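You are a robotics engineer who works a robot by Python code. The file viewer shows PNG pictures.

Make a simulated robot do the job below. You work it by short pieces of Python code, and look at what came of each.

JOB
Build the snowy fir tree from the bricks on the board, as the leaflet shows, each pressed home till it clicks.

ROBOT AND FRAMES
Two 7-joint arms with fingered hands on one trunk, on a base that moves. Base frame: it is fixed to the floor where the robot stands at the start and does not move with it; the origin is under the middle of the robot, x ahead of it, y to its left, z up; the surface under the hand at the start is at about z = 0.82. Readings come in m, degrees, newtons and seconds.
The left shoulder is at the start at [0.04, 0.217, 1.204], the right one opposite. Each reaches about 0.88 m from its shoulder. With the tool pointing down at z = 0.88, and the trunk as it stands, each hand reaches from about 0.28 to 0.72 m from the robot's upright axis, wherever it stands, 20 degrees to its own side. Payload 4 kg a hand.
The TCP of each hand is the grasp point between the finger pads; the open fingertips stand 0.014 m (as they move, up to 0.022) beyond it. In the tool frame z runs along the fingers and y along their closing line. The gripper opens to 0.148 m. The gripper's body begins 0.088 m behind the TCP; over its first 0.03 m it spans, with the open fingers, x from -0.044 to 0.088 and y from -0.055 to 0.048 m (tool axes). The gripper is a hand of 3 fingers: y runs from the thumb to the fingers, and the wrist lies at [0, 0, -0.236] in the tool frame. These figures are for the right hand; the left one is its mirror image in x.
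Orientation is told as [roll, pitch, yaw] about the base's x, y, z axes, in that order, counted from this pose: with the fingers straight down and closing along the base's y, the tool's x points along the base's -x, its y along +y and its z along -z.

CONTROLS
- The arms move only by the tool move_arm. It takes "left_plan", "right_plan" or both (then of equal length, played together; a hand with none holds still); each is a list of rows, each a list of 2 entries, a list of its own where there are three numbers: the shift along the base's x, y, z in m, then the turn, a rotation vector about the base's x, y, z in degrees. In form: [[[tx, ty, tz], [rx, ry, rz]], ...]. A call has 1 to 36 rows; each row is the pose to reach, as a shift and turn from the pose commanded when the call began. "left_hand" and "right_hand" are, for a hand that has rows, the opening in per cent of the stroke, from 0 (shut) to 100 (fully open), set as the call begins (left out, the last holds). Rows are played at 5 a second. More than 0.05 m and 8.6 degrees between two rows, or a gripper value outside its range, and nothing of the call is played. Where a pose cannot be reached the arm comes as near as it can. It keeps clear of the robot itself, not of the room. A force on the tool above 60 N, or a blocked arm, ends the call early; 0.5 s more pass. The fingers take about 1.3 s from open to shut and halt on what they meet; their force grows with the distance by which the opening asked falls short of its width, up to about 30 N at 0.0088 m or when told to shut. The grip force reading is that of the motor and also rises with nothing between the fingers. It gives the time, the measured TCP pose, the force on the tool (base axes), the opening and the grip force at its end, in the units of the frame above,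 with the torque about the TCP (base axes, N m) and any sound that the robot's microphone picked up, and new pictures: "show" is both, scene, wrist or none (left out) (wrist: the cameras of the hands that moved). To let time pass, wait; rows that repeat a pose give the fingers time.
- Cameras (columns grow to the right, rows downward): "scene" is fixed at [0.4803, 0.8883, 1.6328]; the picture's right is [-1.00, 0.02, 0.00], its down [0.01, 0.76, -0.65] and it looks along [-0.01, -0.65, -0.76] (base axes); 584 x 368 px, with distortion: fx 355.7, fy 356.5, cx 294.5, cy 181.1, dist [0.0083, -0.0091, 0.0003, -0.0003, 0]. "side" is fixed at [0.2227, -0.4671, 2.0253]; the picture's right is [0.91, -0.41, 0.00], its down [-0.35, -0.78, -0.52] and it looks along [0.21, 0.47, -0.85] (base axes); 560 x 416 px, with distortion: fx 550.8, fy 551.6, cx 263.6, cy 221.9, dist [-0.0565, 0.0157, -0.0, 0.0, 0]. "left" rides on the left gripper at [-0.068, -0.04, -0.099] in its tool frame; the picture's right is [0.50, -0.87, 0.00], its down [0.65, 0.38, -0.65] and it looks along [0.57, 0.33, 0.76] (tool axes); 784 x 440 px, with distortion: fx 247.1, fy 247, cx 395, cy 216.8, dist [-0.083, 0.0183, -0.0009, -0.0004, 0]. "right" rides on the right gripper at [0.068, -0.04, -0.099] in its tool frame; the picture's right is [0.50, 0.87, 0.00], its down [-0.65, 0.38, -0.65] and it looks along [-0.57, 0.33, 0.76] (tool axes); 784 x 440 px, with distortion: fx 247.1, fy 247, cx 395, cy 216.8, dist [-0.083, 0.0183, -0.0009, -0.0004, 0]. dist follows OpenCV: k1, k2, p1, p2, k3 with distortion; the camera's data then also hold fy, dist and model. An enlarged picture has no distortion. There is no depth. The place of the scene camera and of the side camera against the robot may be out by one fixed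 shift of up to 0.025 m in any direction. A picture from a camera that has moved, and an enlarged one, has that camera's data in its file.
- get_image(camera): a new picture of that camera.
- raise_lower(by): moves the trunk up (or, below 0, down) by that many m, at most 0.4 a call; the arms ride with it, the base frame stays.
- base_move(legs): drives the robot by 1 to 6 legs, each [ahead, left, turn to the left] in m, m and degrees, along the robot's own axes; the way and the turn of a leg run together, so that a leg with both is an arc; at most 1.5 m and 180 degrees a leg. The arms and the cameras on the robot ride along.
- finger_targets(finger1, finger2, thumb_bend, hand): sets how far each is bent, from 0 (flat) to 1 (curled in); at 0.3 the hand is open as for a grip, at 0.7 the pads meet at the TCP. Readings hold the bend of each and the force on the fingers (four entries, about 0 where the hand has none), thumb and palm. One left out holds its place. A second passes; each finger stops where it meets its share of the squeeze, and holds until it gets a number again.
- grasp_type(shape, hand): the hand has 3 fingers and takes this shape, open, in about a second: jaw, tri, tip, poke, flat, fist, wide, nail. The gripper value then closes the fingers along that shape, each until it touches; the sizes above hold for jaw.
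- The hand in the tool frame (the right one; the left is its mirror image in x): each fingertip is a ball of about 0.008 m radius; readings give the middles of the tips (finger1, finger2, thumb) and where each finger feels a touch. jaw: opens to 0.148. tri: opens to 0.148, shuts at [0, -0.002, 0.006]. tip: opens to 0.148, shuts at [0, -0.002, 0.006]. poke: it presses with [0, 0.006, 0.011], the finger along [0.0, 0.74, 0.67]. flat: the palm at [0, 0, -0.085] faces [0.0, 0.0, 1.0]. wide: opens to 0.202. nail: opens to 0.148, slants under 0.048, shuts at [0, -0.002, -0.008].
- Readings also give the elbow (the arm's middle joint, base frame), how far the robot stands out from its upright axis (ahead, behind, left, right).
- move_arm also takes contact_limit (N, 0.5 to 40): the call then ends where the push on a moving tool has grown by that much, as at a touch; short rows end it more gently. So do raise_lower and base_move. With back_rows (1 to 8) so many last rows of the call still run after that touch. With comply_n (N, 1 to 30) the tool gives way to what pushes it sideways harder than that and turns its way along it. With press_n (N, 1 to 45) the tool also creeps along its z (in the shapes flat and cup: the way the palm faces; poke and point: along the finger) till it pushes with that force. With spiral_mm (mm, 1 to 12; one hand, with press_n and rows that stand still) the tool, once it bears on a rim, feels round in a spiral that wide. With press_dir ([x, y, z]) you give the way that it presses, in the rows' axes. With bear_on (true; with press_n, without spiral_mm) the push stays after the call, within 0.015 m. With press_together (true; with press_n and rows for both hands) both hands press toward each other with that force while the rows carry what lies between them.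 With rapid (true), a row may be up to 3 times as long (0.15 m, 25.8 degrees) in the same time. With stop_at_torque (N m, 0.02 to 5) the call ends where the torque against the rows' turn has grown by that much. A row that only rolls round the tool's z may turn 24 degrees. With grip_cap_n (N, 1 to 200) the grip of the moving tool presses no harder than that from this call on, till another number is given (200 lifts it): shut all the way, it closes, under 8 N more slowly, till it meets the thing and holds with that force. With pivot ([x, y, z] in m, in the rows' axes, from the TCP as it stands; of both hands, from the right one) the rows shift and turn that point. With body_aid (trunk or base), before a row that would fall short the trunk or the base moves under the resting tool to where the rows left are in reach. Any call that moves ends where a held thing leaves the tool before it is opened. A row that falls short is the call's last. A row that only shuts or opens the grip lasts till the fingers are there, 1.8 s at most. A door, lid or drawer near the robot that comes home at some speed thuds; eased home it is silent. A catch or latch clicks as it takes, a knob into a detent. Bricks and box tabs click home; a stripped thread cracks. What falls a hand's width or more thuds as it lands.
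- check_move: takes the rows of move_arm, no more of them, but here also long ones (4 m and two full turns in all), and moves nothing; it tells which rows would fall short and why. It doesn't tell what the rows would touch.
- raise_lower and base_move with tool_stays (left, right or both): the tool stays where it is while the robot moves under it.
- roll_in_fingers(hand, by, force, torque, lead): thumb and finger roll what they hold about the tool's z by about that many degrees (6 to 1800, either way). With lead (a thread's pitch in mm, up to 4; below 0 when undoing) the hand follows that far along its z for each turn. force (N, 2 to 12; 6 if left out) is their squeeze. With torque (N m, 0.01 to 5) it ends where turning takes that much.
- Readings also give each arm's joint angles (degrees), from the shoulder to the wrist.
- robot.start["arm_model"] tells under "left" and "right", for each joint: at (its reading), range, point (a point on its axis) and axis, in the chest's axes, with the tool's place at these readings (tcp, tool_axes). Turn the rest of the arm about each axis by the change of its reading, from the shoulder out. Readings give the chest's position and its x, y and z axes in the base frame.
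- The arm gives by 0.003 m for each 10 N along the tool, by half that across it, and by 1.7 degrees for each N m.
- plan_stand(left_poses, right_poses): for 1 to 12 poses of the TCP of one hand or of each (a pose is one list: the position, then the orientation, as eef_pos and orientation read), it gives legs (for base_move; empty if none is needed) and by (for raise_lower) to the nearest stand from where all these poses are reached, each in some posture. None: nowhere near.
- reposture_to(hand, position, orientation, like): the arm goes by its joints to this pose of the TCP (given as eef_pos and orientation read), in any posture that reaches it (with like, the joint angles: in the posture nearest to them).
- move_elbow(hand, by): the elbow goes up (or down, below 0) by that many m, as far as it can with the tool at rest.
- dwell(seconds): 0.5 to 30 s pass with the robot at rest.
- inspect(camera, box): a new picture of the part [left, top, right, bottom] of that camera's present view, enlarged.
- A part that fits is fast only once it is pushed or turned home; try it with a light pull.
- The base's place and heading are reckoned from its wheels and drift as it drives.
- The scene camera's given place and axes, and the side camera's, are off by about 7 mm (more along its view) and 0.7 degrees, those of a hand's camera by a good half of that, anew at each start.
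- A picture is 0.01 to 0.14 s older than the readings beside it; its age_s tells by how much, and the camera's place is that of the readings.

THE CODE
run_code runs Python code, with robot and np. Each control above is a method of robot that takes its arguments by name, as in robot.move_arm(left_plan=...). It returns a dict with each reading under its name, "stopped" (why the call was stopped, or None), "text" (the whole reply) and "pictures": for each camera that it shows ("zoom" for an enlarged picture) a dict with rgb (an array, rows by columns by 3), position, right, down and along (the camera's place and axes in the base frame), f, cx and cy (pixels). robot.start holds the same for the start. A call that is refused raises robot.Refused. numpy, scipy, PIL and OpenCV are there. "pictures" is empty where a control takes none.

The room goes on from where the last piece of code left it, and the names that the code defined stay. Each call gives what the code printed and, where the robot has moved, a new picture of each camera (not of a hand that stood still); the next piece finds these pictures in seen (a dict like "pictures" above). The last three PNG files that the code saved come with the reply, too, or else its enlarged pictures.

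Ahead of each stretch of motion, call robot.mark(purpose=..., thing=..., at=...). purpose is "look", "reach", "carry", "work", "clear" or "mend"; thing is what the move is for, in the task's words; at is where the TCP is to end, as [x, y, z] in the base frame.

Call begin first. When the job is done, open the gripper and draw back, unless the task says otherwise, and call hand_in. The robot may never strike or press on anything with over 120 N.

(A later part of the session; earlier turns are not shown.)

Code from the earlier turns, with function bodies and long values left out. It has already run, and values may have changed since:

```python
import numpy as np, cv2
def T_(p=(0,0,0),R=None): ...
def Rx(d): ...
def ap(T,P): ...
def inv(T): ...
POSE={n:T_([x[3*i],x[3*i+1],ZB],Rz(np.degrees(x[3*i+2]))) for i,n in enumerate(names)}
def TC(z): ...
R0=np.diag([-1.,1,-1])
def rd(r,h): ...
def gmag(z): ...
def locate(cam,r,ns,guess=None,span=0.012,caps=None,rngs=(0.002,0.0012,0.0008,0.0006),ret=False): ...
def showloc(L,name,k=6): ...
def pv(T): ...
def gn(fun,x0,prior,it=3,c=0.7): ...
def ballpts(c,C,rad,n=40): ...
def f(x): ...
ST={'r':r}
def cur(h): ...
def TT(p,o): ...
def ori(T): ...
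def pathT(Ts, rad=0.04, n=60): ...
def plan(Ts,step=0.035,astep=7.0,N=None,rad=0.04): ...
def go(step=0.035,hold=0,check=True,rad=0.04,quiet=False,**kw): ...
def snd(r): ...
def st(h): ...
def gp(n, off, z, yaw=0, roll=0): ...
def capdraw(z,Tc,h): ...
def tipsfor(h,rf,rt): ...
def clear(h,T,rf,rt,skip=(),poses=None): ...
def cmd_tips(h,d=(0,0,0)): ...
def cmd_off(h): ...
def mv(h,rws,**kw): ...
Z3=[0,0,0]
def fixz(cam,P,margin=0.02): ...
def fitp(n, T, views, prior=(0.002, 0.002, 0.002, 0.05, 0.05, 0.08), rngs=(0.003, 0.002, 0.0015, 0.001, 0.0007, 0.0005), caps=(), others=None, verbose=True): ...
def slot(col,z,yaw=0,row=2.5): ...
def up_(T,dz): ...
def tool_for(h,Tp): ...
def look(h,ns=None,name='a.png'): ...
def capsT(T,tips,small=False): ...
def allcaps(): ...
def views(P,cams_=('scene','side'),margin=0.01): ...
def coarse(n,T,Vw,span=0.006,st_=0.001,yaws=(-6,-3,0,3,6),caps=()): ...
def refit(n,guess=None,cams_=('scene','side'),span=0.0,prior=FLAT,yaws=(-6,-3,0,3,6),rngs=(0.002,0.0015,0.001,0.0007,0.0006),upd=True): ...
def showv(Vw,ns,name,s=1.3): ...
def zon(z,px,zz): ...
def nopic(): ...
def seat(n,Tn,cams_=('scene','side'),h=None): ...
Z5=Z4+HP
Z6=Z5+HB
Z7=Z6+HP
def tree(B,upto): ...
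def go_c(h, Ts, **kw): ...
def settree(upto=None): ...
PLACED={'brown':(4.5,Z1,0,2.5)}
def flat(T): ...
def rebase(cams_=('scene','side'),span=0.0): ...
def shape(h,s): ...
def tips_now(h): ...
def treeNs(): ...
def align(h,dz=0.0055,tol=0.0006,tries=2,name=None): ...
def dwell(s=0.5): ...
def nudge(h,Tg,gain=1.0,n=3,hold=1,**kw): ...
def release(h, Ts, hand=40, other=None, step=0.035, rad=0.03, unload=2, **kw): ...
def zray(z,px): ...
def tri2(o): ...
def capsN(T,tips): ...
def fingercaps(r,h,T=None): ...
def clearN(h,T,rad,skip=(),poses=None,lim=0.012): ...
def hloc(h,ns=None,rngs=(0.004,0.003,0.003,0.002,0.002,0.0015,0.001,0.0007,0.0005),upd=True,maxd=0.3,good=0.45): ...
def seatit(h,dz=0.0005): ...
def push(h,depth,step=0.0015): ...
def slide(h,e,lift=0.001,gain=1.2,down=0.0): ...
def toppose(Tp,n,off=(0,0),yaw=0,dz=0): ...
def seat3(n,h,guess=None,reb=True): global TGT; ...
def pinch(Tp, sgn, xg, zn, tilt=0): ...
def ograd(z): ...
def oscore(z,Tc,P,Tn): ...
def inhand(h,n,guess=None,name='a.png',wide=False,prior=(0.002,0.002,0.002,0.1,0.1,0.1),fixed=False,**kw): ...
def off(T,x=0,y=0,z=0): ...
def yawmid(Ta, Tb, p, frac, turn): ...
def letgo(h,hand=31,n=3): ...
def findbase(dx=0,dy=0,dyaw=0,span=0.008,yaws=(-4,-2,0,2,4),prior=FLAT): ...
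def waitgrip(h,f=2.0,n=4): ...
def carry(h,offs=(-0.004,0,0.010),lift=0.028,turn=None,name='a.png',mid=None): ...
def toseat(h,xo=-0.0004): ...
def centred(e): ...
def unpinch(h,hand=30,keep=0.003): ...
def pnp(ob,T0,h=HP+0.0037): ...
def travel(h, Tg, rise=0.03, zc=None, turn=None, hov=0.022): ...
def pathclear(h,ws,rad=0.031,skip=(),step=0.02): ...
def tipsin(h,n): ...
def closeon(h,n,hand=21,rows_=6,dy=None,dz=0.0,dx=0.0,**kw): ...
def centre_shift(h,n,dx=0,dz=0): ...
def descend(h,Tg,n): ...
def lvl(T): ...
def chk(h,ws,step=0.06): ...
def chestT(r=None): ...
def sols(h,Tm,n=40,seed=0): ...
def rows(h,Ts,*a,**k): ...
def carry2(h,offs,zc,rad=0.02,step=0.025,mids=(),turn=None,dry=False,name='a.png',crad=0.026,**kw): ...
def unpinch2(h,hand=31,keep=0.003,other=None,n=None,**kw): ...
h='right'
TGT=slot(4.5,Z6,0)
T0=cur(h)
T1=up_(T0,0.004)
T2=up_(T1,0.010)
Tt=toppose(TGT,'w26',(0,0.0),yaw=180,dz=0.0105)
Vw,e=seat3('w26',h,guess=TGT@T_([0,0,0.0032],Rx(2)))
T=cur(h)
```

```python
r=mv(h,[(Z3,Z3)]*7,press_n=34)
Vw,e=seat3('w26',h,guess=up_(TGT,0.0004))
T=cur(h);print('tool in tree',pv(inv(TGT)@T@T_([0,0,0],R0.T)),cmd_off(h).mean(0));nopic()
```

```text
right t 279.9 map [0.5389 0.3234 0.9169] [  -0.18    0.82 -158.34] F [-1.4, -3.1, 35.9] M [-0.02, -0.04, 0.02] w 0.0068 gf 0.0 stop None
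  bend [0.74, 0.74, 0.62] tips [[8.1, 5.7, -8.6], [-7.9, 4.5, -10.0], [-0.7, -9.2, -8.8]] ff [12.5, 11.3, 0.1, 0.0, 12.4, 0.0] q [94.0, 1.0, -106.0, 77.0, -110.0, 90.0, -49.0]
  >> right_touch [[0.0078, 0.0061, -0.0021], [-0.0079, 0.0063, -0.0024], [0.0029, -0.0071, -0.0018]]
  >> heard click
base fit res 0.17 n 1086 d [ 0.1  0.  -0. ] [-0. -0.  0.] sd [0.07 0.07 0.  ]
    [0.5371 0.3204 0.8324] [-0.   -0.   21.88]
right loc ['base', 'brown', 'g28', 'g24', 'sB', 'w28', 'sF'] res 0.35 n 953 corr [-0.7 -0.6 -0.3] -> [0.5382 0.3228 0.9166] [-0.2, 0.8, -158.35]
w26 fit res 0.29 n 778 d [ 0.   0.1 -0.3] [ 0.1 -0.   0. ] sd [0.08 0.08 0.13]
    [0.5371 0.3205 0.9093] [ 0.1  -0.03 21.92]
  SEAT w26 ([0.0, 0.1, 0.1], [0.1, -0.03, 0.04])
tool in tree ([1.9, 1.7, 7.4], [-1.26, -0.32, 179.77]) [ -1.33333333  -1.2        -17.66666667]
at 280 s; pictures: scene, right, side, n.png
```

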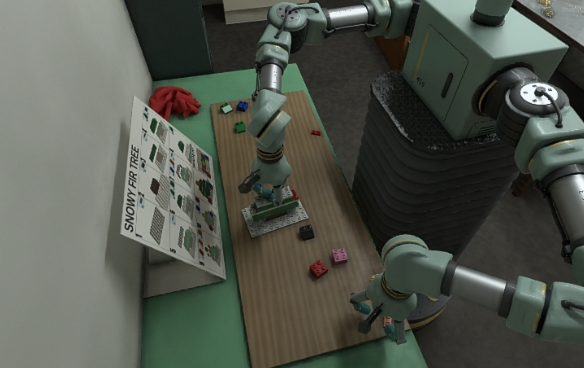

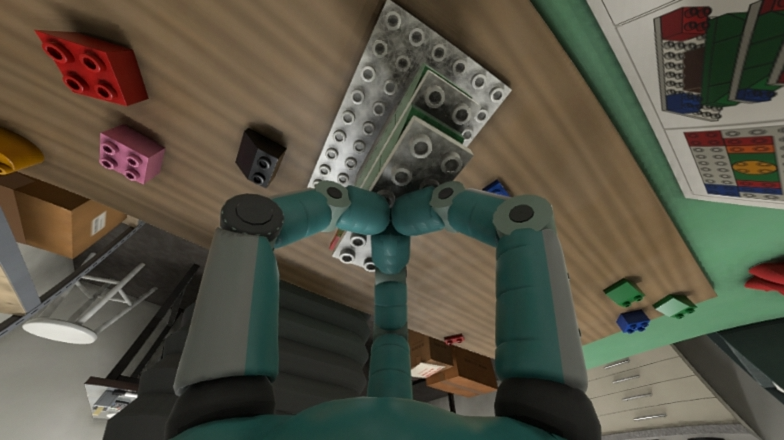

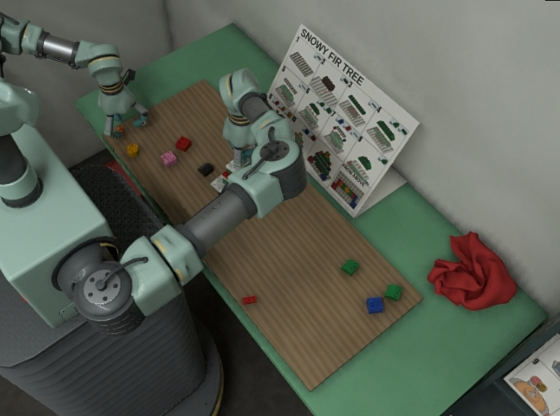

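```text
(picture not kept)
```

```python
PLACED['w26']=(4.5,Z6,0,2.5);settree()
T0=cur(h);T1=up_(T0,0.022)
robot.mark(purpose='clear',thing='white 2x6 plate',at=list(map(float,T1[:3,3])))
r=release(h,[up_(T0,0.008),T1],hand=4,step=0.009,rad=0.004,unload=2)
rebase();hloc(h,treeNs());refit('b12')
for sg in (1,-1):
    T=pinch(POSE['b12'],sg,-0.003*sg,0.0038);print(sg,ori(T),[clearN(h,T,rd_,['b12']) for rd_ in (0.028,0.031)])
nopic()
```

```text
right t 281.7 map [0.5382 0.322  0.9398] [  -0.      0.   -158.25] F [0.0, 0.1, -0.5] M [0.03, 0.02, -0.01] w 0.0057 gf 0.1 stop None
  bend [0.73, 0.73, 0.62] tips [[9.9, 5.6, -8.2], [-10.0, 5.5, -8.4], [-0.1, -10.8, -8.2]] ff [0.1, 0.0, 0.0, 0.1, 0.0, 0.1] q [96.0, 2.0, -105.0, 78.0, -108.0, 92.0, -50.0]
base fit res 0.16 n 1080 d [-0. -0. -0.] [-0. -0. -0.] sd [0.07 0.08 0.  ]
    [0.5371 0.3204 0.8324] [-0.   -0.   21.86]
right loc ['base', 'brown', 'g28', 'g24', 'sB', 'w28', 'sF', 'w26'] res 0.32 n 1345 corr [ 1.   0.6 -0.5] -> [0.5392 0.3226 0.9393] [-0.01, 0.01, -158.31]
b12 fit res 0.23 n 43 d [-0.1  0.1  0. ] [0.  0.  0.1] sd [0.45 0.34 0.  ]
    [0.5849 0.2257 0.8324] [ 0.   -0.    5.43]
1 [  0.     0.   -84.57] [[('base', 9.4, 1), ('w26', 4.3, 10), ('sA', 10.6, 10)], [('base', 7.5, 1), ('w26', 4.3, 10), ('sA', 10.6, 10)]]
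-1 [-0.   -0.   95.43] [[('base', 4.9, 4)], [('base', 2.5, 4)]]
at 282 s; pictures: scene, right, side, n.png
```

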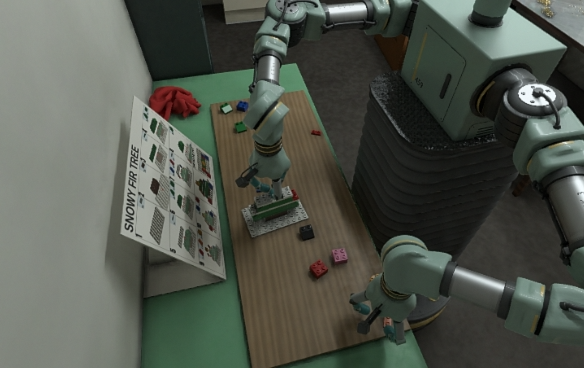

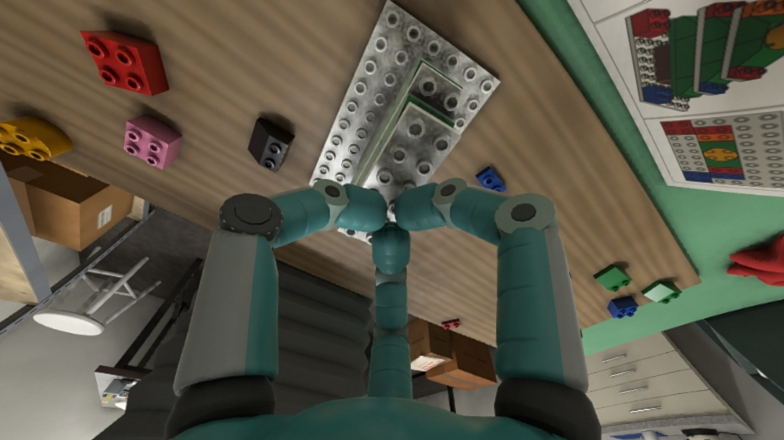

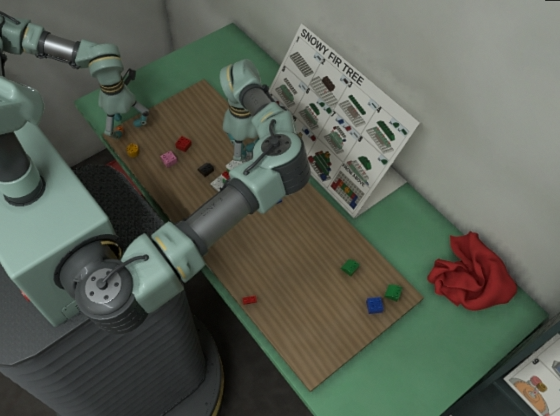

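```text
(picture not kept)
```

```python
TG=pinch(POSE['b12'],-1,0.003,0.0038);TG[:3,3]-=0.001*POSE['b12'][:3,1];Th=up_(TG,0.02)
T0=cur(h);tu=(ori(Th)[2]-ori(T0)[2]+180)%360-180;print(tu)
ws=[yawmid(T0,Th,[0.57,0.27,0.942],0.5,tu),yawmid(T0,Th,[0.602,0.222,0.915],1,tu),Th]
pathclear(h,ws,0.030)
robot.mark(purpose='reach',thing='blue 1x2 plate',at=list(map(float,TG[:3,3])))
r=go(right=ws,step=0.022,rad=0.02,right_hand=30)
rebase();hloc(h,['b12']+treeNs());refit('b12',cams_=('scene','side','right'))
TG=pinch(POSE['b12'],-1,0.003,0.0038);TG[:3,3]-=0.001*POSE['b12'][:3,1];print(pv(inv(TG)@cur(h)),clearN(h,TG,0.030,['b12']));tipsin(h,'b12');nopic()
```

```text
-106.25999999999999
right t 286.2 map [0.602  0.2256 0.8544] [ 0.17  0.29 95.69] F [-0.9, 0.9, -0.4] M [-0.04, -0.01, 0.01] w 0.0424 gf 0.0 stop None
  bend [0.62, 0.62, 0.51] tips [[25.9, 14.7, -8.0], [-26.1, 15.0, -8.2], [-0.5, -30.2, -7.6]] ff [0.0, 0.0, 0.0, 0.0, 0.0, 0.0] q [83.0, 15.0, -99.0, 78.0, -122.0, 93.0, 45.0]
  err ([0.4, -0.8, -0.8], [-0.3, 0.14, 0.26])
base fit res 0.16 n 1417 d [-0. -0. -0.] [-0. -0.  0.] sd [0.06 0.06 0.  ]
    [0.5371 0.3204 0.8324] [-0.   -0.   21.87]
right loc ['b12', 'base', 'brown', 'g28', 'g24', 'sB', 'sE', 'w28', 'sA', 'sF', 'rL', 'w26'] res 0.47 n 1735 corr [ 0.7 -0.   0.9] -> [0.6027 0.2256 0.8552] [0.29, 0.22, 95.84]
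b12 fit res 0.26 n 222 d [-0.  0.  0.] [-0. -0. -0.] sd [0.05 0.07 0.  ]
    [0.5849 0.2258 0.8324] [-0.  -0.   5.4]
([0.9, -1.1, -20.1], [-0.29, 0.22, -0.44]) [('base', 4.0, 4)]
tips in b12 [[3.3, -27.9, 31.0], [2.6, 24.1, 31.0], [48.0, -1.1, 30.3]]
at 286 s; pictures: scene, right, side, n.png
```

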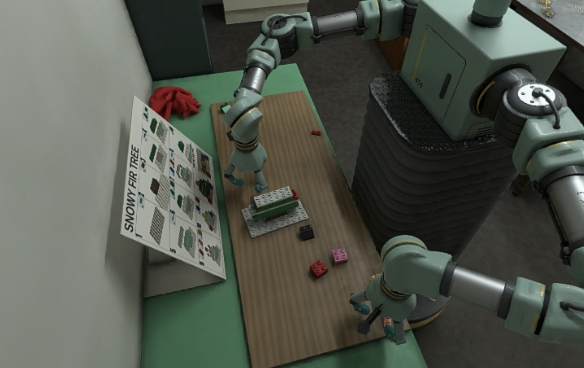

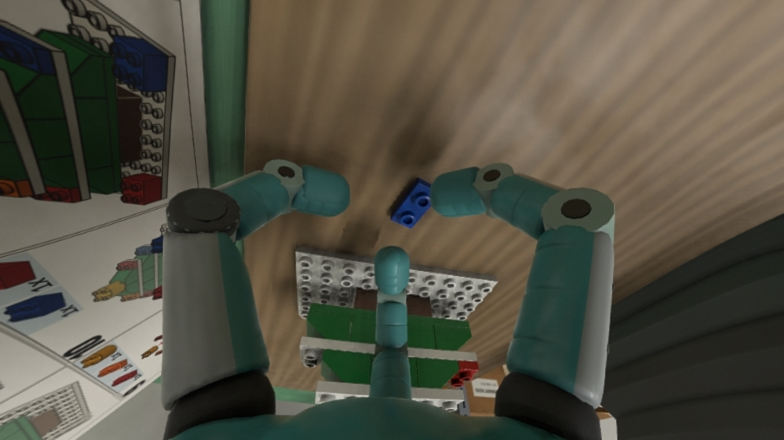

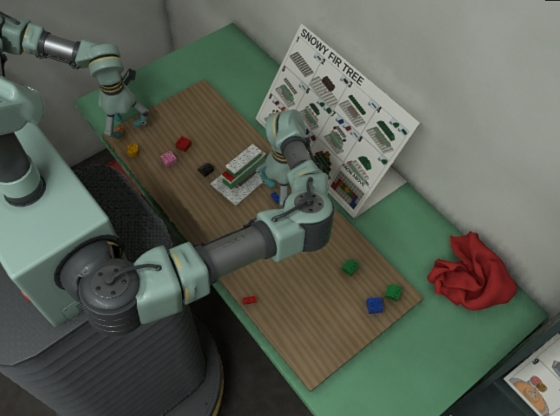

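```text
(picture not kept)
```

```python
r=mv(h,descend(h,TG,7))
rebase();hloc(h,['b12']+treeNs());print(pv(inv(TG)@cur(h)));tipsin(h,'b12');nopic()
```

```text
right t 287.9 map [0.6014 0.2273 0.8351] [-0.31  0.02 95.33] F [-0.3, 0.4, 0.0] M [0.03, -0.01, -0.01] w 0.0424 gf 0.1 stop None
  bend [0.62, 0.62, 0.51] tips [[25.9, 14.7, -8.0], [-26.1, 15.0, -8.2], [-0.5, -30.2, -7.6]] ff [0.1, 0.0, 0.1, 0.0, 0.1, 0.1] q [81.0, 15.0, -100.0, 77.0, -123.0, 91.0, 46.0]
base fit res 0.16 n 1403 d [-0.  0. -0.] [-0. -0. -0.] sd [0.06 0.06 0.  ]
    [0.5371 0.3204 0.8324] [-0.   -0.   21.87]
right loc ['b12', 'base', 'brown', 'g28', 'g24', 'sB', 'sE', 'w28', 'sA', 'sF', 'rL'] res 0.42 n 1373 corr [-0.4  0.1 -1.1] -> [0.601  0.2274 0.834 ] [-0.22, -0.08, 95.33]
([-1.1, 0.5, 1.1], [0.22, -0.08, 0.07])
tips in b12 [[1.4, -25.8, 9.6], [1.2, 26.2, 9.9], [46.4, 0.6, 9.4]]
at 288 s; pictures: scene, right, side, n.png
```

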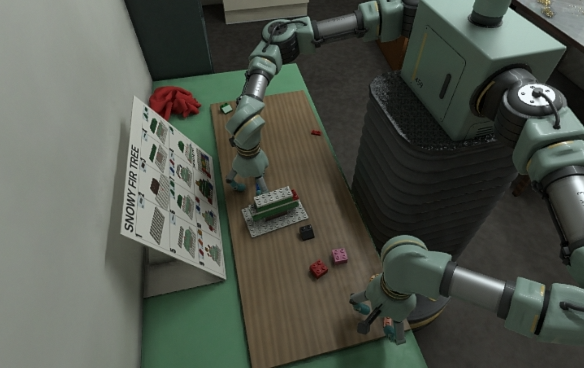

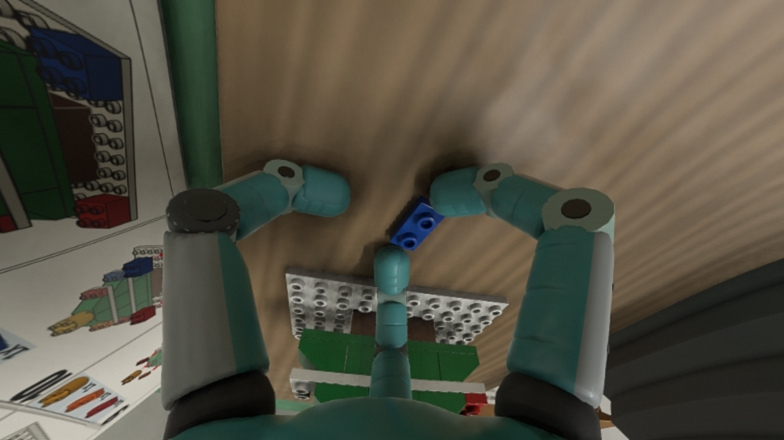

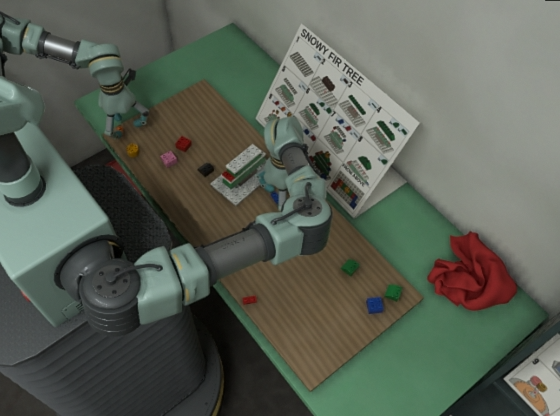

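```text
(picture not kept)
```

```python
r=closeon(h,'b12',rows_=8,dz=0.001)
hloc(h,treeNs())
im=inhand(h,'b12',POSE['b12'],name='a.png',wide=True)
TGT=slot(8,Z5,0)
carry2(h,(0.005,0,0.009),0.925,dry=True)
```

```text
shift [ 0.  -0.2  1. ]
right t 290.1 map [0.601  0.2272 0.8332] [-0.22 -0.08 95.33] F [-0.9, -0.2, -0.4] M [-0.01, 0.05, 0.01] w 0.0327 gf 0.1 stop None
  bend [0.65, 0.65, 0.55] tips [[22.2, 13.3, -6.5], [-21.9, 12.8, -8.2], [0.0, -23.4, -8.2]] ff [3.4, 3.3, 0.1, 0.1, 0.1, 0.1] q [81.0, 15.0, -100.0, 77.0, -123.0, 91.0, 47.0]
  >> right_touch [[0.0162, 0.0136, 0.001], [-0.0165, 0.0149, -0.0003], None]
right loc ['base', 'brown', 'g28', 'g24', 'sB', 'sE', 'w28', 'sF', 'rL'] res 0.39 n 1207 corr [-0.4 -0.2  1.9] -> [0.6006 0.227  0.8351] [-0.27, -0.11, 95.26]
  held b12 res 0.49 inl 80 / 96 tool [ 0.2 16.1 -2.7] [  0.6   0.4 -90.6] map [0.5846 0.2257 0.8324] [0.7 0.1 4.6]
path {'base': (9.3, (4,), [0.601, 0.227, 0.84]), 'w26': (5.6, (4,), [0.606, 0.309, 0.925]), 'sF': (8.8, (3,), [0.609, 0.349, 0.902]), 'w28': (11.4, (3,), [0.609, 0.349, 0.902])}
seat [ -0.37   0.59 112.49] [('w28', 3.7, 3), ('w26', 6.9, 3), ('sB', 10.4, 3), ('sF', 4.4, 3)]
at 290 s; pictures: scene, right, side, a.png
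```

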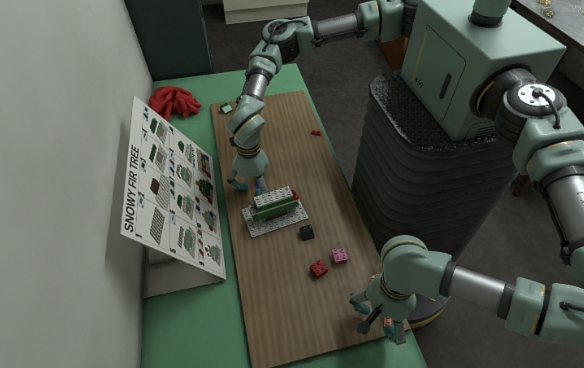

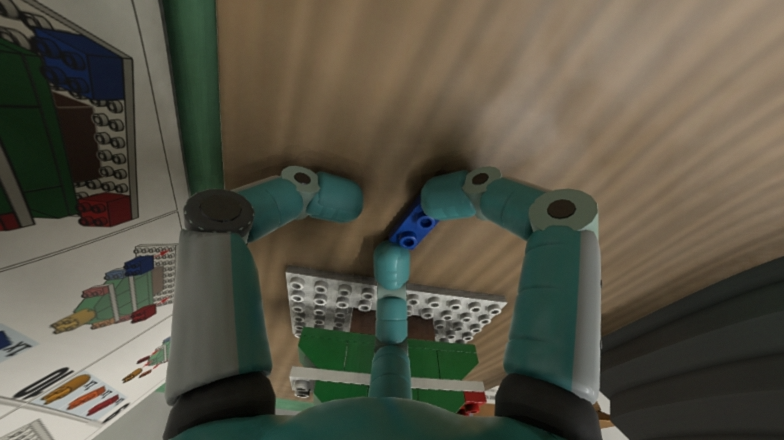

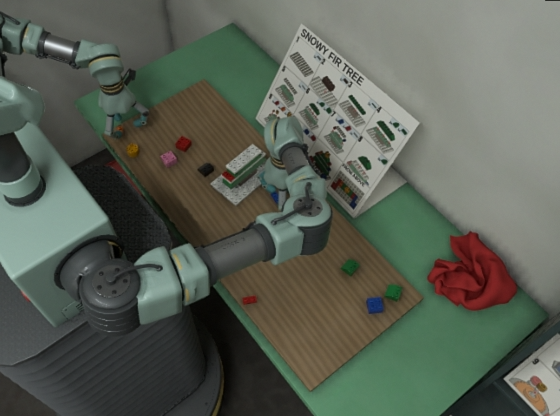

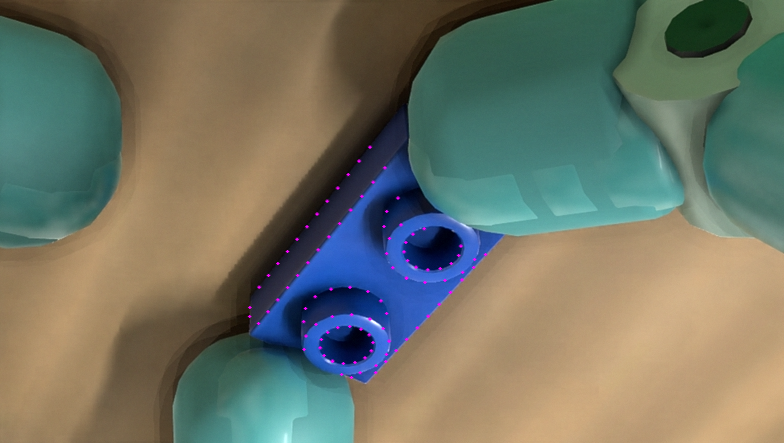

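```python
robot.mark(purpose='carry',thing='blue 1x2 plate',at=list(map(float,tool_for(h,TGT)[:3,3])))
L,e=carry2(h,(0.004,0,0.009),0.933)
```

```text
path {'base': (9.4, (4,), [0.601, 0.227, 0.84]), 'w26': (7.9, (3,), [0.608, 0.349, 0.905]), 'sF': (8.0, (3,), [0.608, 0.349, 0.902]), 'w28': (11.1, (3,), [0.608, 0.349, 0.902])}
seat [ -0.37   0.59 112.49] [('w28', 3.7, 3), ('w26', 6.9, 3), ('sB', 10.4, 3), ('sF', 4.4, 3)]
right t 293.4 map [0.6088 0.3479 0.9042] [ -0.21   0.66 112.56] F [-0.1, 0.1, 0.6] M [0.01, -0.03, 0.0] w 0.0321 gf 0.0 stop None
  bend [0.65, 0.65, 0.55] tips [[22.2, 12.5, -7.1], [-21.9, 12.3, -8.5], [0.0, -23.4, -8.2]] ff [9.6, 9.6, 0.0, 0.0, 0.0, 0.1] q [88.0, -7.0, -101.0, 49.0, -114.0, 97.0, 19.0]
  err ([1.1, -0.9, 2.5], [-0.12, 0.12, 0.07])
  >> right_touch [[0.0161, 0.0128, 0.0003], [-0.0164, 0.0143, 0.0007], None]
right loc ['base', 'g28', 'sB', 'w28', 'sF', 'w26'] res 0.37 n 861 corr [-0.1  1.2 -1.8] -> [0.6087 0.349  0.9024] [-0.28, 0.82, 112.45]
  held b12 res 0.25 inl 84 / 97 tool [-0.5 14.8 -2. ] [ -0.    1.4 -89.6] map [0.5952 0.3429 0.9004] [-0.8  1.2 22.9]
  vs target ([6.3, -0.7, 10.4], [-0.86, 1.16, 1.01])
at 293 s; pictures: scene, right, side, a.png
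```

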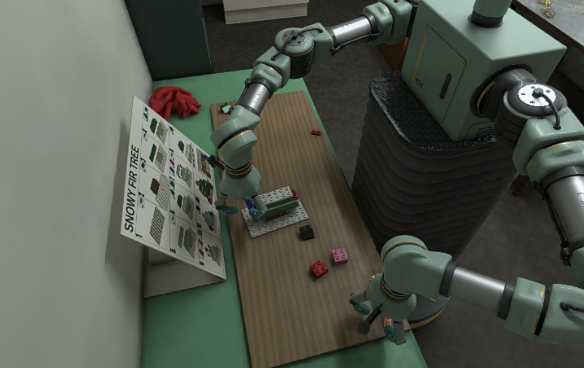

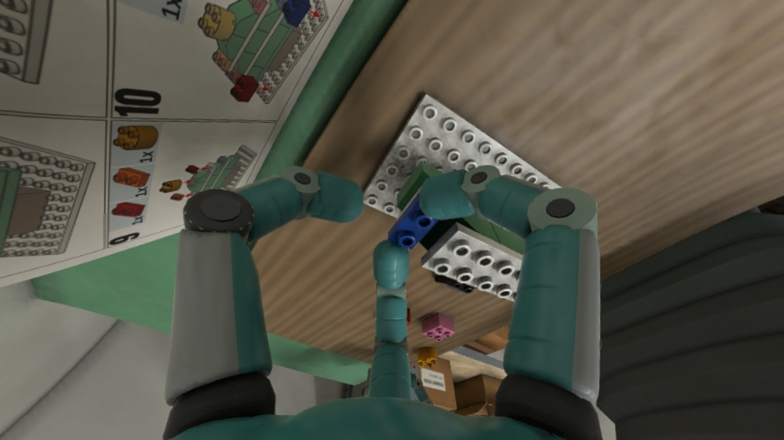

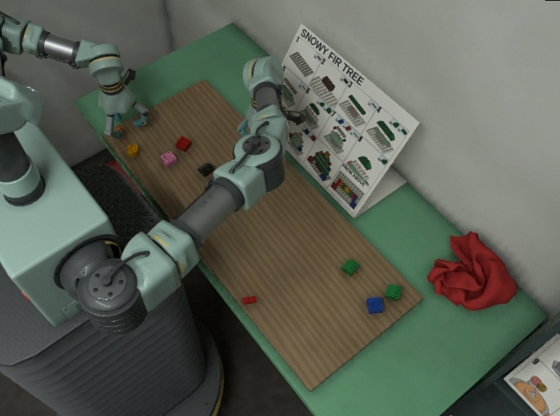

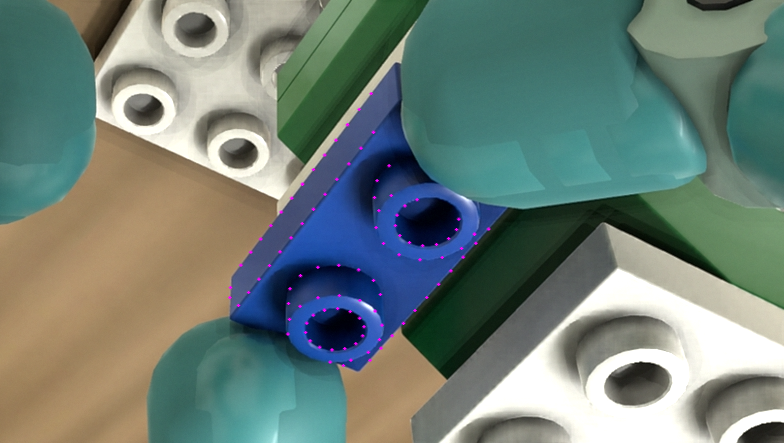

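```python
e=toseat(h,xo=0.0005);print(centred(e));nopic()
```

```text
nudge [-5.6 -1.7 -4.3] [ 1.22 -0.76 -1.01] F [0.6, 0.2, -0.4] ff [12.2, 12.4, 0.0, 0.0, 0.1, 0.0] None None
right loc ['base', 'g28', 'sB', 'w28', 'w26'] res 0.38 n 864 corr [ 1.2 -0.3  0.4] -> [0.6029 0.3475 0.8981] [-1.45, -0.32, 111.48]
  held b12 res 0.23 inl 84 / 96 tool [-0.7 14.7 -1.6] [ -0.7   1.4 -90. ] map [0.5895 0.3415 0.8962] [-0.4 -0.1 21.5]
  vs target ([0.5, 0.1, 6.2], [-0.4, -0.05, -0.35])
nudge [-0.5 -0.2 -4.7] [0.35 0.2  0.35] F [0.7, 0.7, 3.4] ff [16.2, 16.1, 0.1, 0.1, 0.0, 0.1] None None
right loc ['base', 'g28', 'sB', 'w28', 'sF', 'w26'] res 0.38 n 837 corr [-1.4 -0.3 -0.2] -> [0.602  0.3465 0.8949] [-1.46, -0.35, 111.51]
  held b12 res 0.27 inl 81 / 94 tool [-0.6 13.8 -0.9] [ -1.4  -0.2 -89.6] map [0.5894 0.3409 0.8936] [-1.  -1.6 21.9]
  vs target ([0.2, -0.5, 3.6], [-1.04, -1.64, -0.03])
True
at 296 s; pictures: scene, right, side, n.png
```

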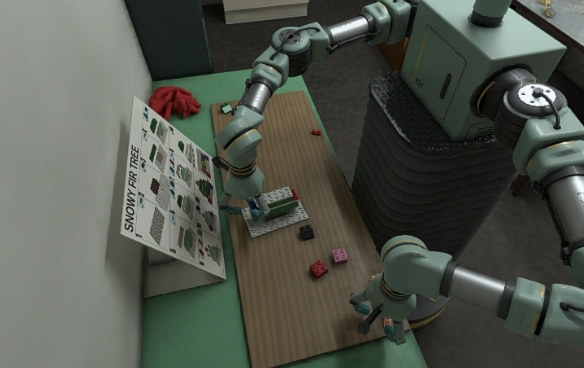

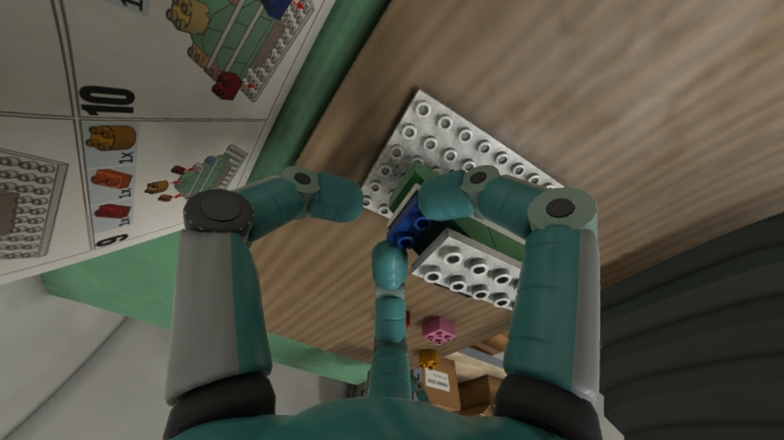

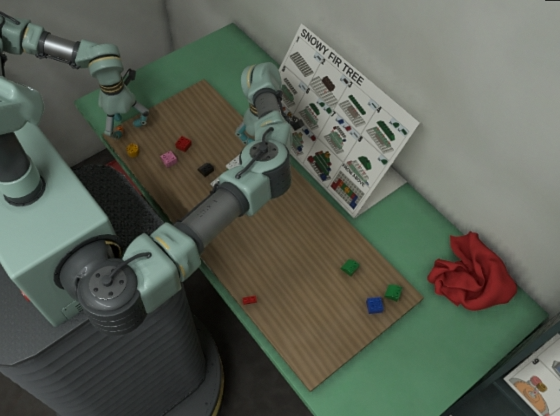

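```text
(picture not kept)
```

```python
robot.mark(purpose='work',thing='blue 1x2 plate',at=list(map(float,tool_for(h,TGT)[:3,3])))
hd=push(h,0.0078,0.0013);print(hd)
L,e=look(h,treeNs(),name='b.png')
```

```text
right t 297.6 map [0.6023 0.3468 0.891 ] [ -1.36  -0.35 111.51] F [-1.1, -1.0, 13.7] M [-0.11, 0.15, 0.02] w 0.0329 gf 0.1 stop None
  bend [0.66, 0.66, 0.55] tips [[22.1, 12.4, -7.5], [-22.2, 11.4, -8.0], [0.0, -23.4, -8.2]] ff [21.2, 20.7, 0.1, 0.1, 0.1, 0.0] q [87.0, -5.0, -100.0, 53.0, -116.0, 94.0, 23.0]
  >> right_touch [[0.0158, 0.013, -0.0011], [-0.0157, 0.0136, -0.0008], None]
  >> heard click
click
right loc ['base', 'g28', 'sB', 'w28', 'sF', 'w26'] res 0.37 n 834 corr [0.1 0.2 0.2] -> [0.6025 0.347  0.8913] [-1.43, -0.36, 111.52]
  held b12 res 0.39 inl 81 / 100 tool [-1.1 14.2 -0.2] [ -1.1   1.5 -89.6] map [0.5897 0.3408 0.8907] [-0.7  0.1 21.9]
  vs target ([0.4, -0.6, 0.7], [-0.7, 0.09, 0.03])
at 298 s; pictures: scene, right, side, b.png
```

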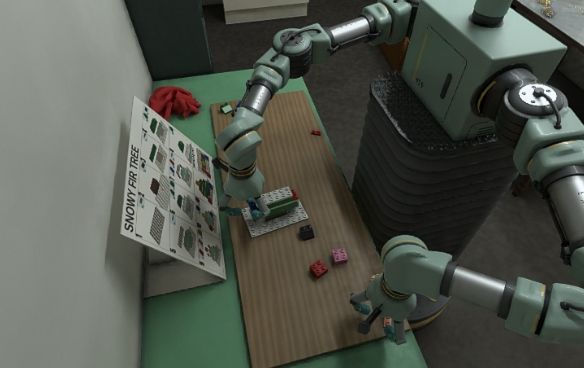

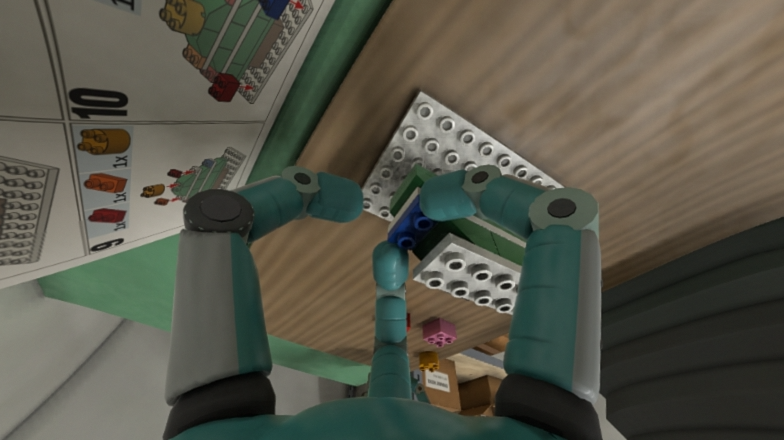

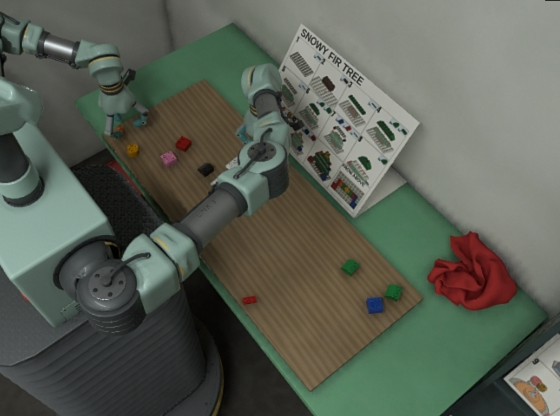

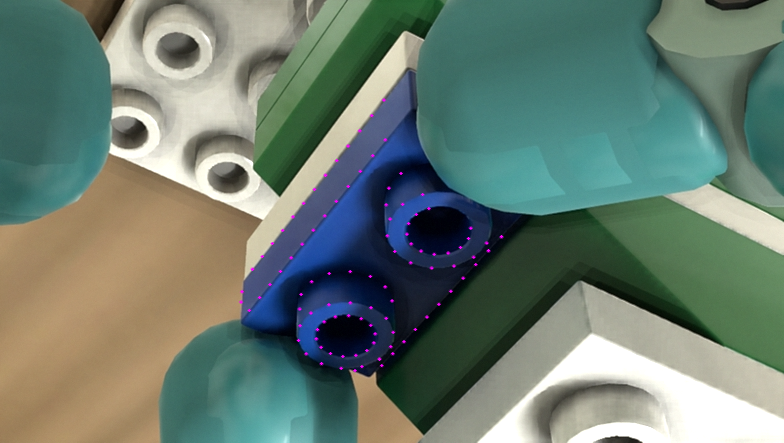

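```python
PLACED['b12']=(8,Z5,0,2.5);settree()
robot.mark(purpose='clear',thing='blue 1x2 plate',at=list(map(float,cur(h)[:3,3])))
r=unpinch2(h,31,keep=0.0015,n=8)
Vw=findbase(dx=-0.003,span=0.006,yaws=(-2,-1,0,1,2));hloc(h,treeNs());tipsin(h,'b12')
for n in ('sC','sD','b22','rR'): refit(n)
for n in ('sC','sD'):
    for sg in (1,-1):
        T=pinch(POSE[n],sg,0.002,0.0155);print(n,sg,ori(T),clearN(h,T,0.031,[n]))
nopic()
```

```text
cmd off [-1.   0.3 -6.4] rows 8
right t 299.9 map [0.6019 0.3472 0.8899] [ -1.43  -0.36 111.52] F [-0.4, -0.2, 1.0] M [-0.01, 0.0, 0.0] w 0.0454 gf 0.1 stop None
  bend [0.63, 0.64, 0.5] tips [[21.8, 18.7, -9.0], [-22.0, 17.1, -9.4], [0.7, -31.3, -7.5]] ff [1.9, 1.4, 0.0, 0.0, 0.0, 0.0] q [87.0, -5.0, -100.0, 54.0, -116.0, 94.0, 24.0]
  >> right_touch [[0.0163, 0.0201, -0.002], [-0.0158, 0.0195, -0.0018], None]
  wait [0.0, 0.1, 0.0, 0.1, 0.1, 0.0] 0.0461
base fit res 0.19 n 1067 d [-0.4 -0.3 -0. ] [-0. -0. -0.] sd [0.07 0.08 0.  ]
    [0.5305 0.3195 0.8324] [-0.   -0.   20.84]
right loc ['base', 'g28', 'sB', 'w28', 'sF', 'w26', 'b12'] res 0.38 n 969 corr [1.2 1.2 0.8] -> [0.6027 0.3478 0.8895] [-1.42, -0.35, 111.5]
tips in b12 [[5.6, -24.5, 8.1], [7.0, 25.3, 8.7], [52.6, 0.3, 7.9]]
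sC fit res 0.18 n 190 d [ 0.1 -0.1  0. ] [ 0.  -0.  -0.1] sd [0.13 0.17 0.  ]
    [ 0.6602 -0.0296  0.8324] [  0.  -0. -66.]
sD fit res 0.22 n 312 d [-0.1  0.   0. ] [ 0.  -0.  -0.1] sd [0.12 0.14 0.  ]
    [ 0.7201 -0.129   0.8324] [  0.    -0.   -48.99]
b22 fit res 0.25 n 377 d [ 0.1  0.  -0. ] [0. 0. 0.] sd [0.11 0.11 0.  ]
    [ 0.6636 -0.14    0.8324] [  0.    0.  -18.6]
rR fit res 0.2 n 270 d [-0.1  0.1 -0. ] [ 0.   0.  -0.1] sd [0.13 0.14 0.  ]
    [ 0.4084 -0.006   0.8324] [   0.      0.   -104.33]
sC 1 [   0.    0. -156.] []
sC -1 [-0. -0. 24.] []
sD 1 [   0.      0.   -138.99] []
sD -1 [-0.   -0.   41.01] [('b22', -5.6, 1)]
at 300 s; pictures: scene, right, side, n.png
```

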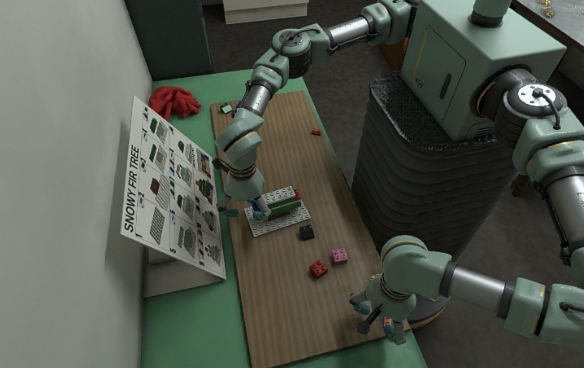

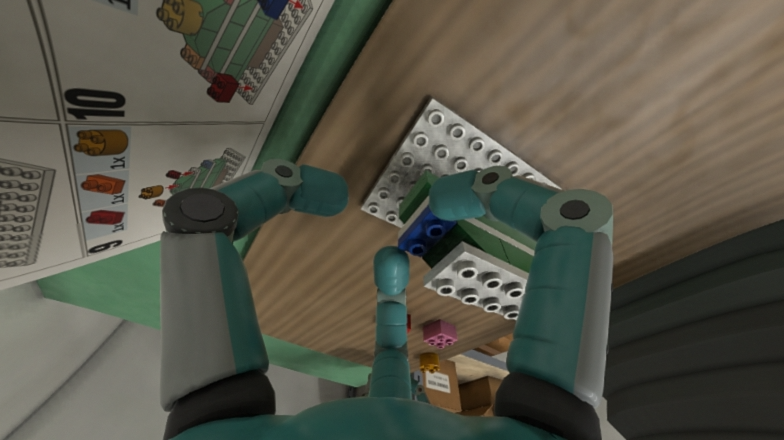

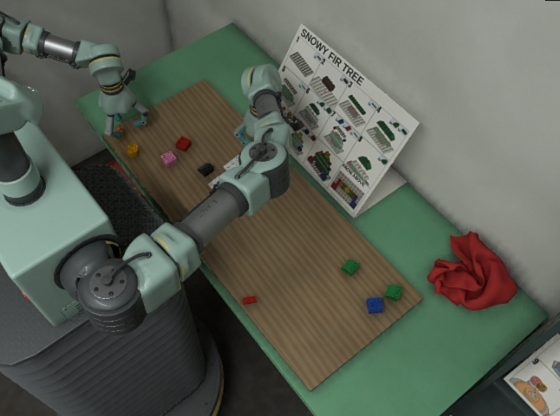

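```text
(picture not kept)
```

```python
TG=pinch(POSE['sC'],-1,0.004,0.0155)
T0=cur(h);Th=up_(TG,0.022);tu=(ori(Th)[2]-ori(T0)[2]+180)%360-180
T1=up_(T0,0.02);T1[:3,3]+=0.002*POSE['base'][:3,0];T2=lvl(up_(T1,0.028))
ws=[T1,T2,yawmid(T2,Th,[0.615,0.22,0.935],0.3,tu),yawmid(T2,Th,[0.662,-0.02,0.895],0.95,tu),Th]
pathclear(h,ws,0.031,step=0.015)
robot.mark(purpose='reach',thing='green slope brick',at=list(map(float,TG[:3,3])))
r=go(right=ws,step=0.035,rad=0.02)
rebase();hloc(h,['sC','sD','b22','rR']);refit('sC',cams_=('scene','side','right'))
TG=pinch(POSE['sC'],-1,0.004,0.0155);print(pv(inv(TG)@cur(h)));tipsin(h,'sC');nopic()
```

```text
[0.603 0.348 0.897] 112 [('w28', 10.3, 0), ('w26', 10.5, 0), ('sF', 10.0, 0), ('b12', 5.6, 0)]
   [0.604 0.348 0.912] 112 [('w26', 11.4, 0)]
right t 305.2 map [ 0.6685 -0.0452  0.8708] [ 0.26 -0.12 24.5 ] F [-0.1, -0.6, 0.3] M [-0.01, 0.02, 0.05] w 0.0473 gf 0.0 stop None
  bend [0.62, 0.62, 0.5] tips [[26.2, 15.6, -8.9], [-25.4, 16.4, -8.7], [0.7, -31.3, -7.5]] ff [0.0, 0.0, 0.0, 0.0, 0.0, 0.0] q [81.0, 49.0, -92.0, 85.0, -124.0, 96.0, 88.0]
  err ([1.1, 0.5, 1.9], [0.28, -0.0, 0.5])
base fit res 0.17 n 1673 d [-0.  -0.1 -0. ] [-0. -0.  0.] sd [0.05 0.06 0.  ]
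    [0.5305 0.3194 0.8324] [-0.   -0.   20.85]
right loc ['sC', 'sD', 'b22'] res 0.41 n 544 corr [-2.2 -2.2 -0.4] -> [ 0.6663 -0.0474  0.8704] [0.24, -0.2, 24.55]
sC fit res 0.35 n 396 d [-0.  0. -0.] [-0. -0.  0.] sd [0.04 0.06 0.  ]
    [ 0.6602 -0.0296  0.8324] [ -0.    -0.   -65.97]
([1.7, -1.0, -23.5], [-0.24, -0.2, -0.52])
tips in sC [[3.4, -28.0, 46.9], [2.2, 23.5, 46.9], [50.1, -2.1, 45.4]]
at 305 s; pictures: scene, right, side, n.png
```

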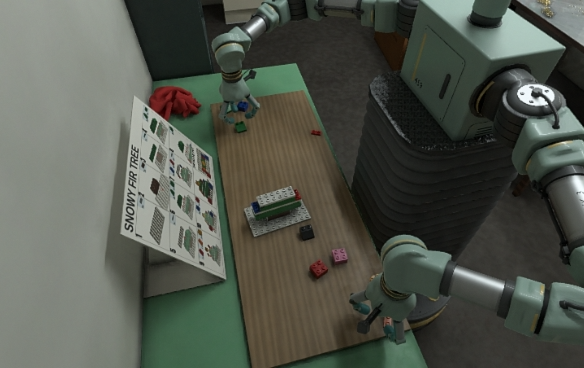

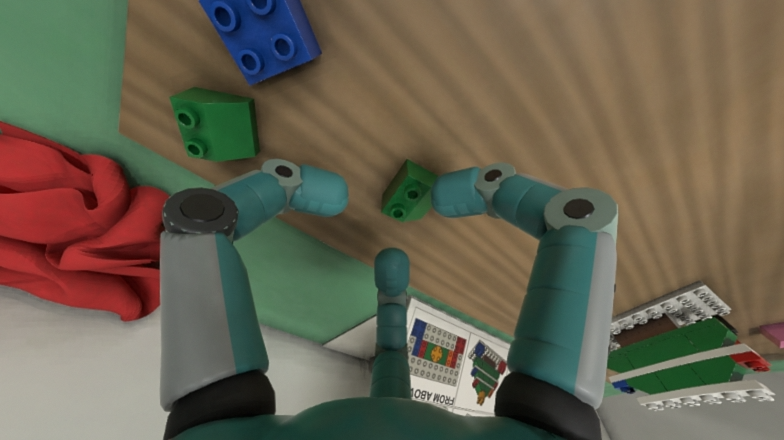

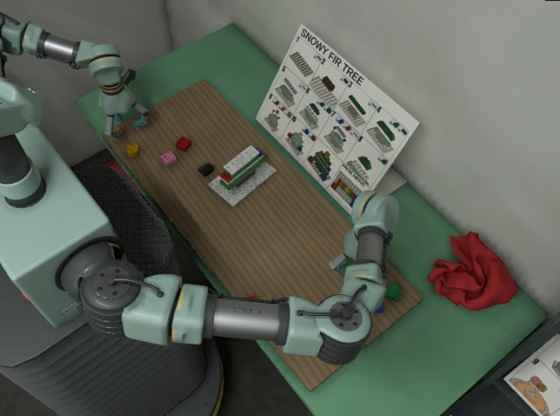

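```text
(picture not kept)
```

```python
r=mv(h,descend(h,TG,7))
hloc(h,['sC','sD','b22']);print(pv(inv(TG)@cur(h)));tipsin(h,'sC');nopic()
```

```text
right t 307.0 map [ 0.6675 -0.0449  0.8461] [ 0.04 -0.2  24.25] F [0.0, -0.1, 0.0] M [0.0, 0.03, 0.01] w 0.0473 gf 0.0 stop None
  bend [0.62, 0.62, 0.5] tips [[26.2, 15.6, -8.9], [-25.4, 16.4, -8.7], [0.7, -31.3, -7.5]] ff [0.0, 0.0, 0.0, 0.0, 0.1, 0.0] q [78.0, 48.0, -92.0, 84.0, -124.0, 93.0, 89.0]
right loc ['sC', 'sD', 'b22'] res 0.41 n 480 corr [-0.3 -0.5  0.2] -> [ 0.6672 -0.0454  0.8463] [0.18, -0.19, 24.03]
([0.1, 0.4, 0.6], [-0.18, -0.19, -0.0])
tips in sC [[1.7, -26.3, 22.8], [0.9, 25.3, 22.8], [48.6, -0.8, 21.3]]
at 307 s; pictures: scene, right, side, n.png
```

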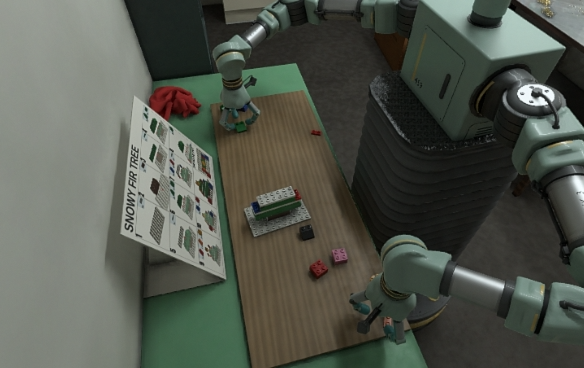

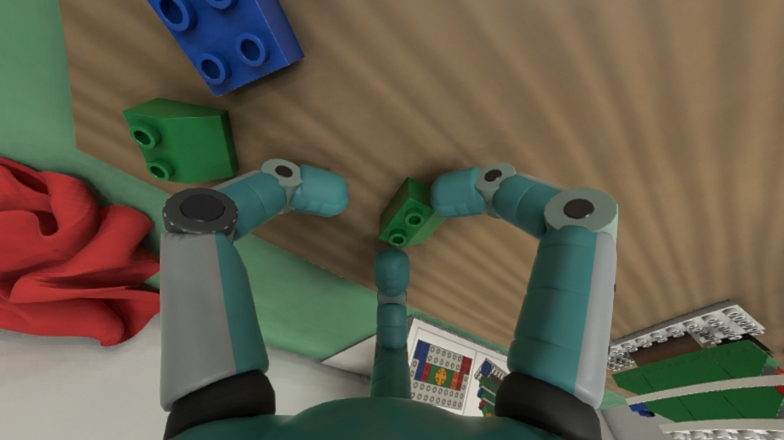

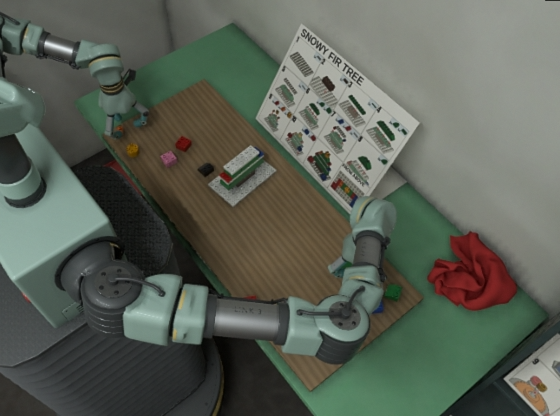

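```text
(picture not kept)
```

```python
r=closeon(h,'sC',rows_=7,dx=0.0005)
hloc(h,['sD','b22'])
im=inhand(h,'sC',POSE['sC'],name='a.png')
TGT=slot(3.5,Z7,0)
Th=tool_for(h,up_(TGT,0.009));print(ori(Th),Th[:3,3],clearN(h,tool_for(h,TGT),0.026,['sC']))
```

```text
shift [ 0.7 -0.2  0. ]
right t 309.9 map [ 0.6669 -0.0454  0.8466] [ 0.28 -0.09 24.03] F [-1.8, 0.0, 1.5] M [0.0, 0.02, -0.01] w 0.0325 gf 0.1 stop None
  bend [0.65, 0.65, 0.55] tips [[21.9, 13.3, -7.3], [-22.1, 12.8, -6.4], [-0.5, -24.5, -7.5]] ff [4.3, 4.4, 0.1, 0.0, 0.0, 0.0] q [78.0, 48.0, -92.0, 84.0, -124.0, 93.0, 89.0]
  >> right_touch [[0.0161, 0.0143, -0.0015], [-0.0162, 0.0135, -0.0015], None]
right loc ['sD', 'b22'] res 0.37 n 325 corr [0.1 0.1 0. ] -> [ 0.6669 -0.0454  0.8466] [0.27, -0.15, 24.05]
  held sC res 0.38 inl 119 / 140 tool [ -0.3  16.7 -14.1] [ -0.1  -0.4 -90.4] map [ 0.6599 -0.0301  0.8326] [  0.1  -0.1 -66.4]
[  0.38  -0.09 111.26] [0.53115538 0.32009826 0.93859202] [('w26', 10.2, 6)]
at 310 s; pictures: scene, right, side, a.png
```

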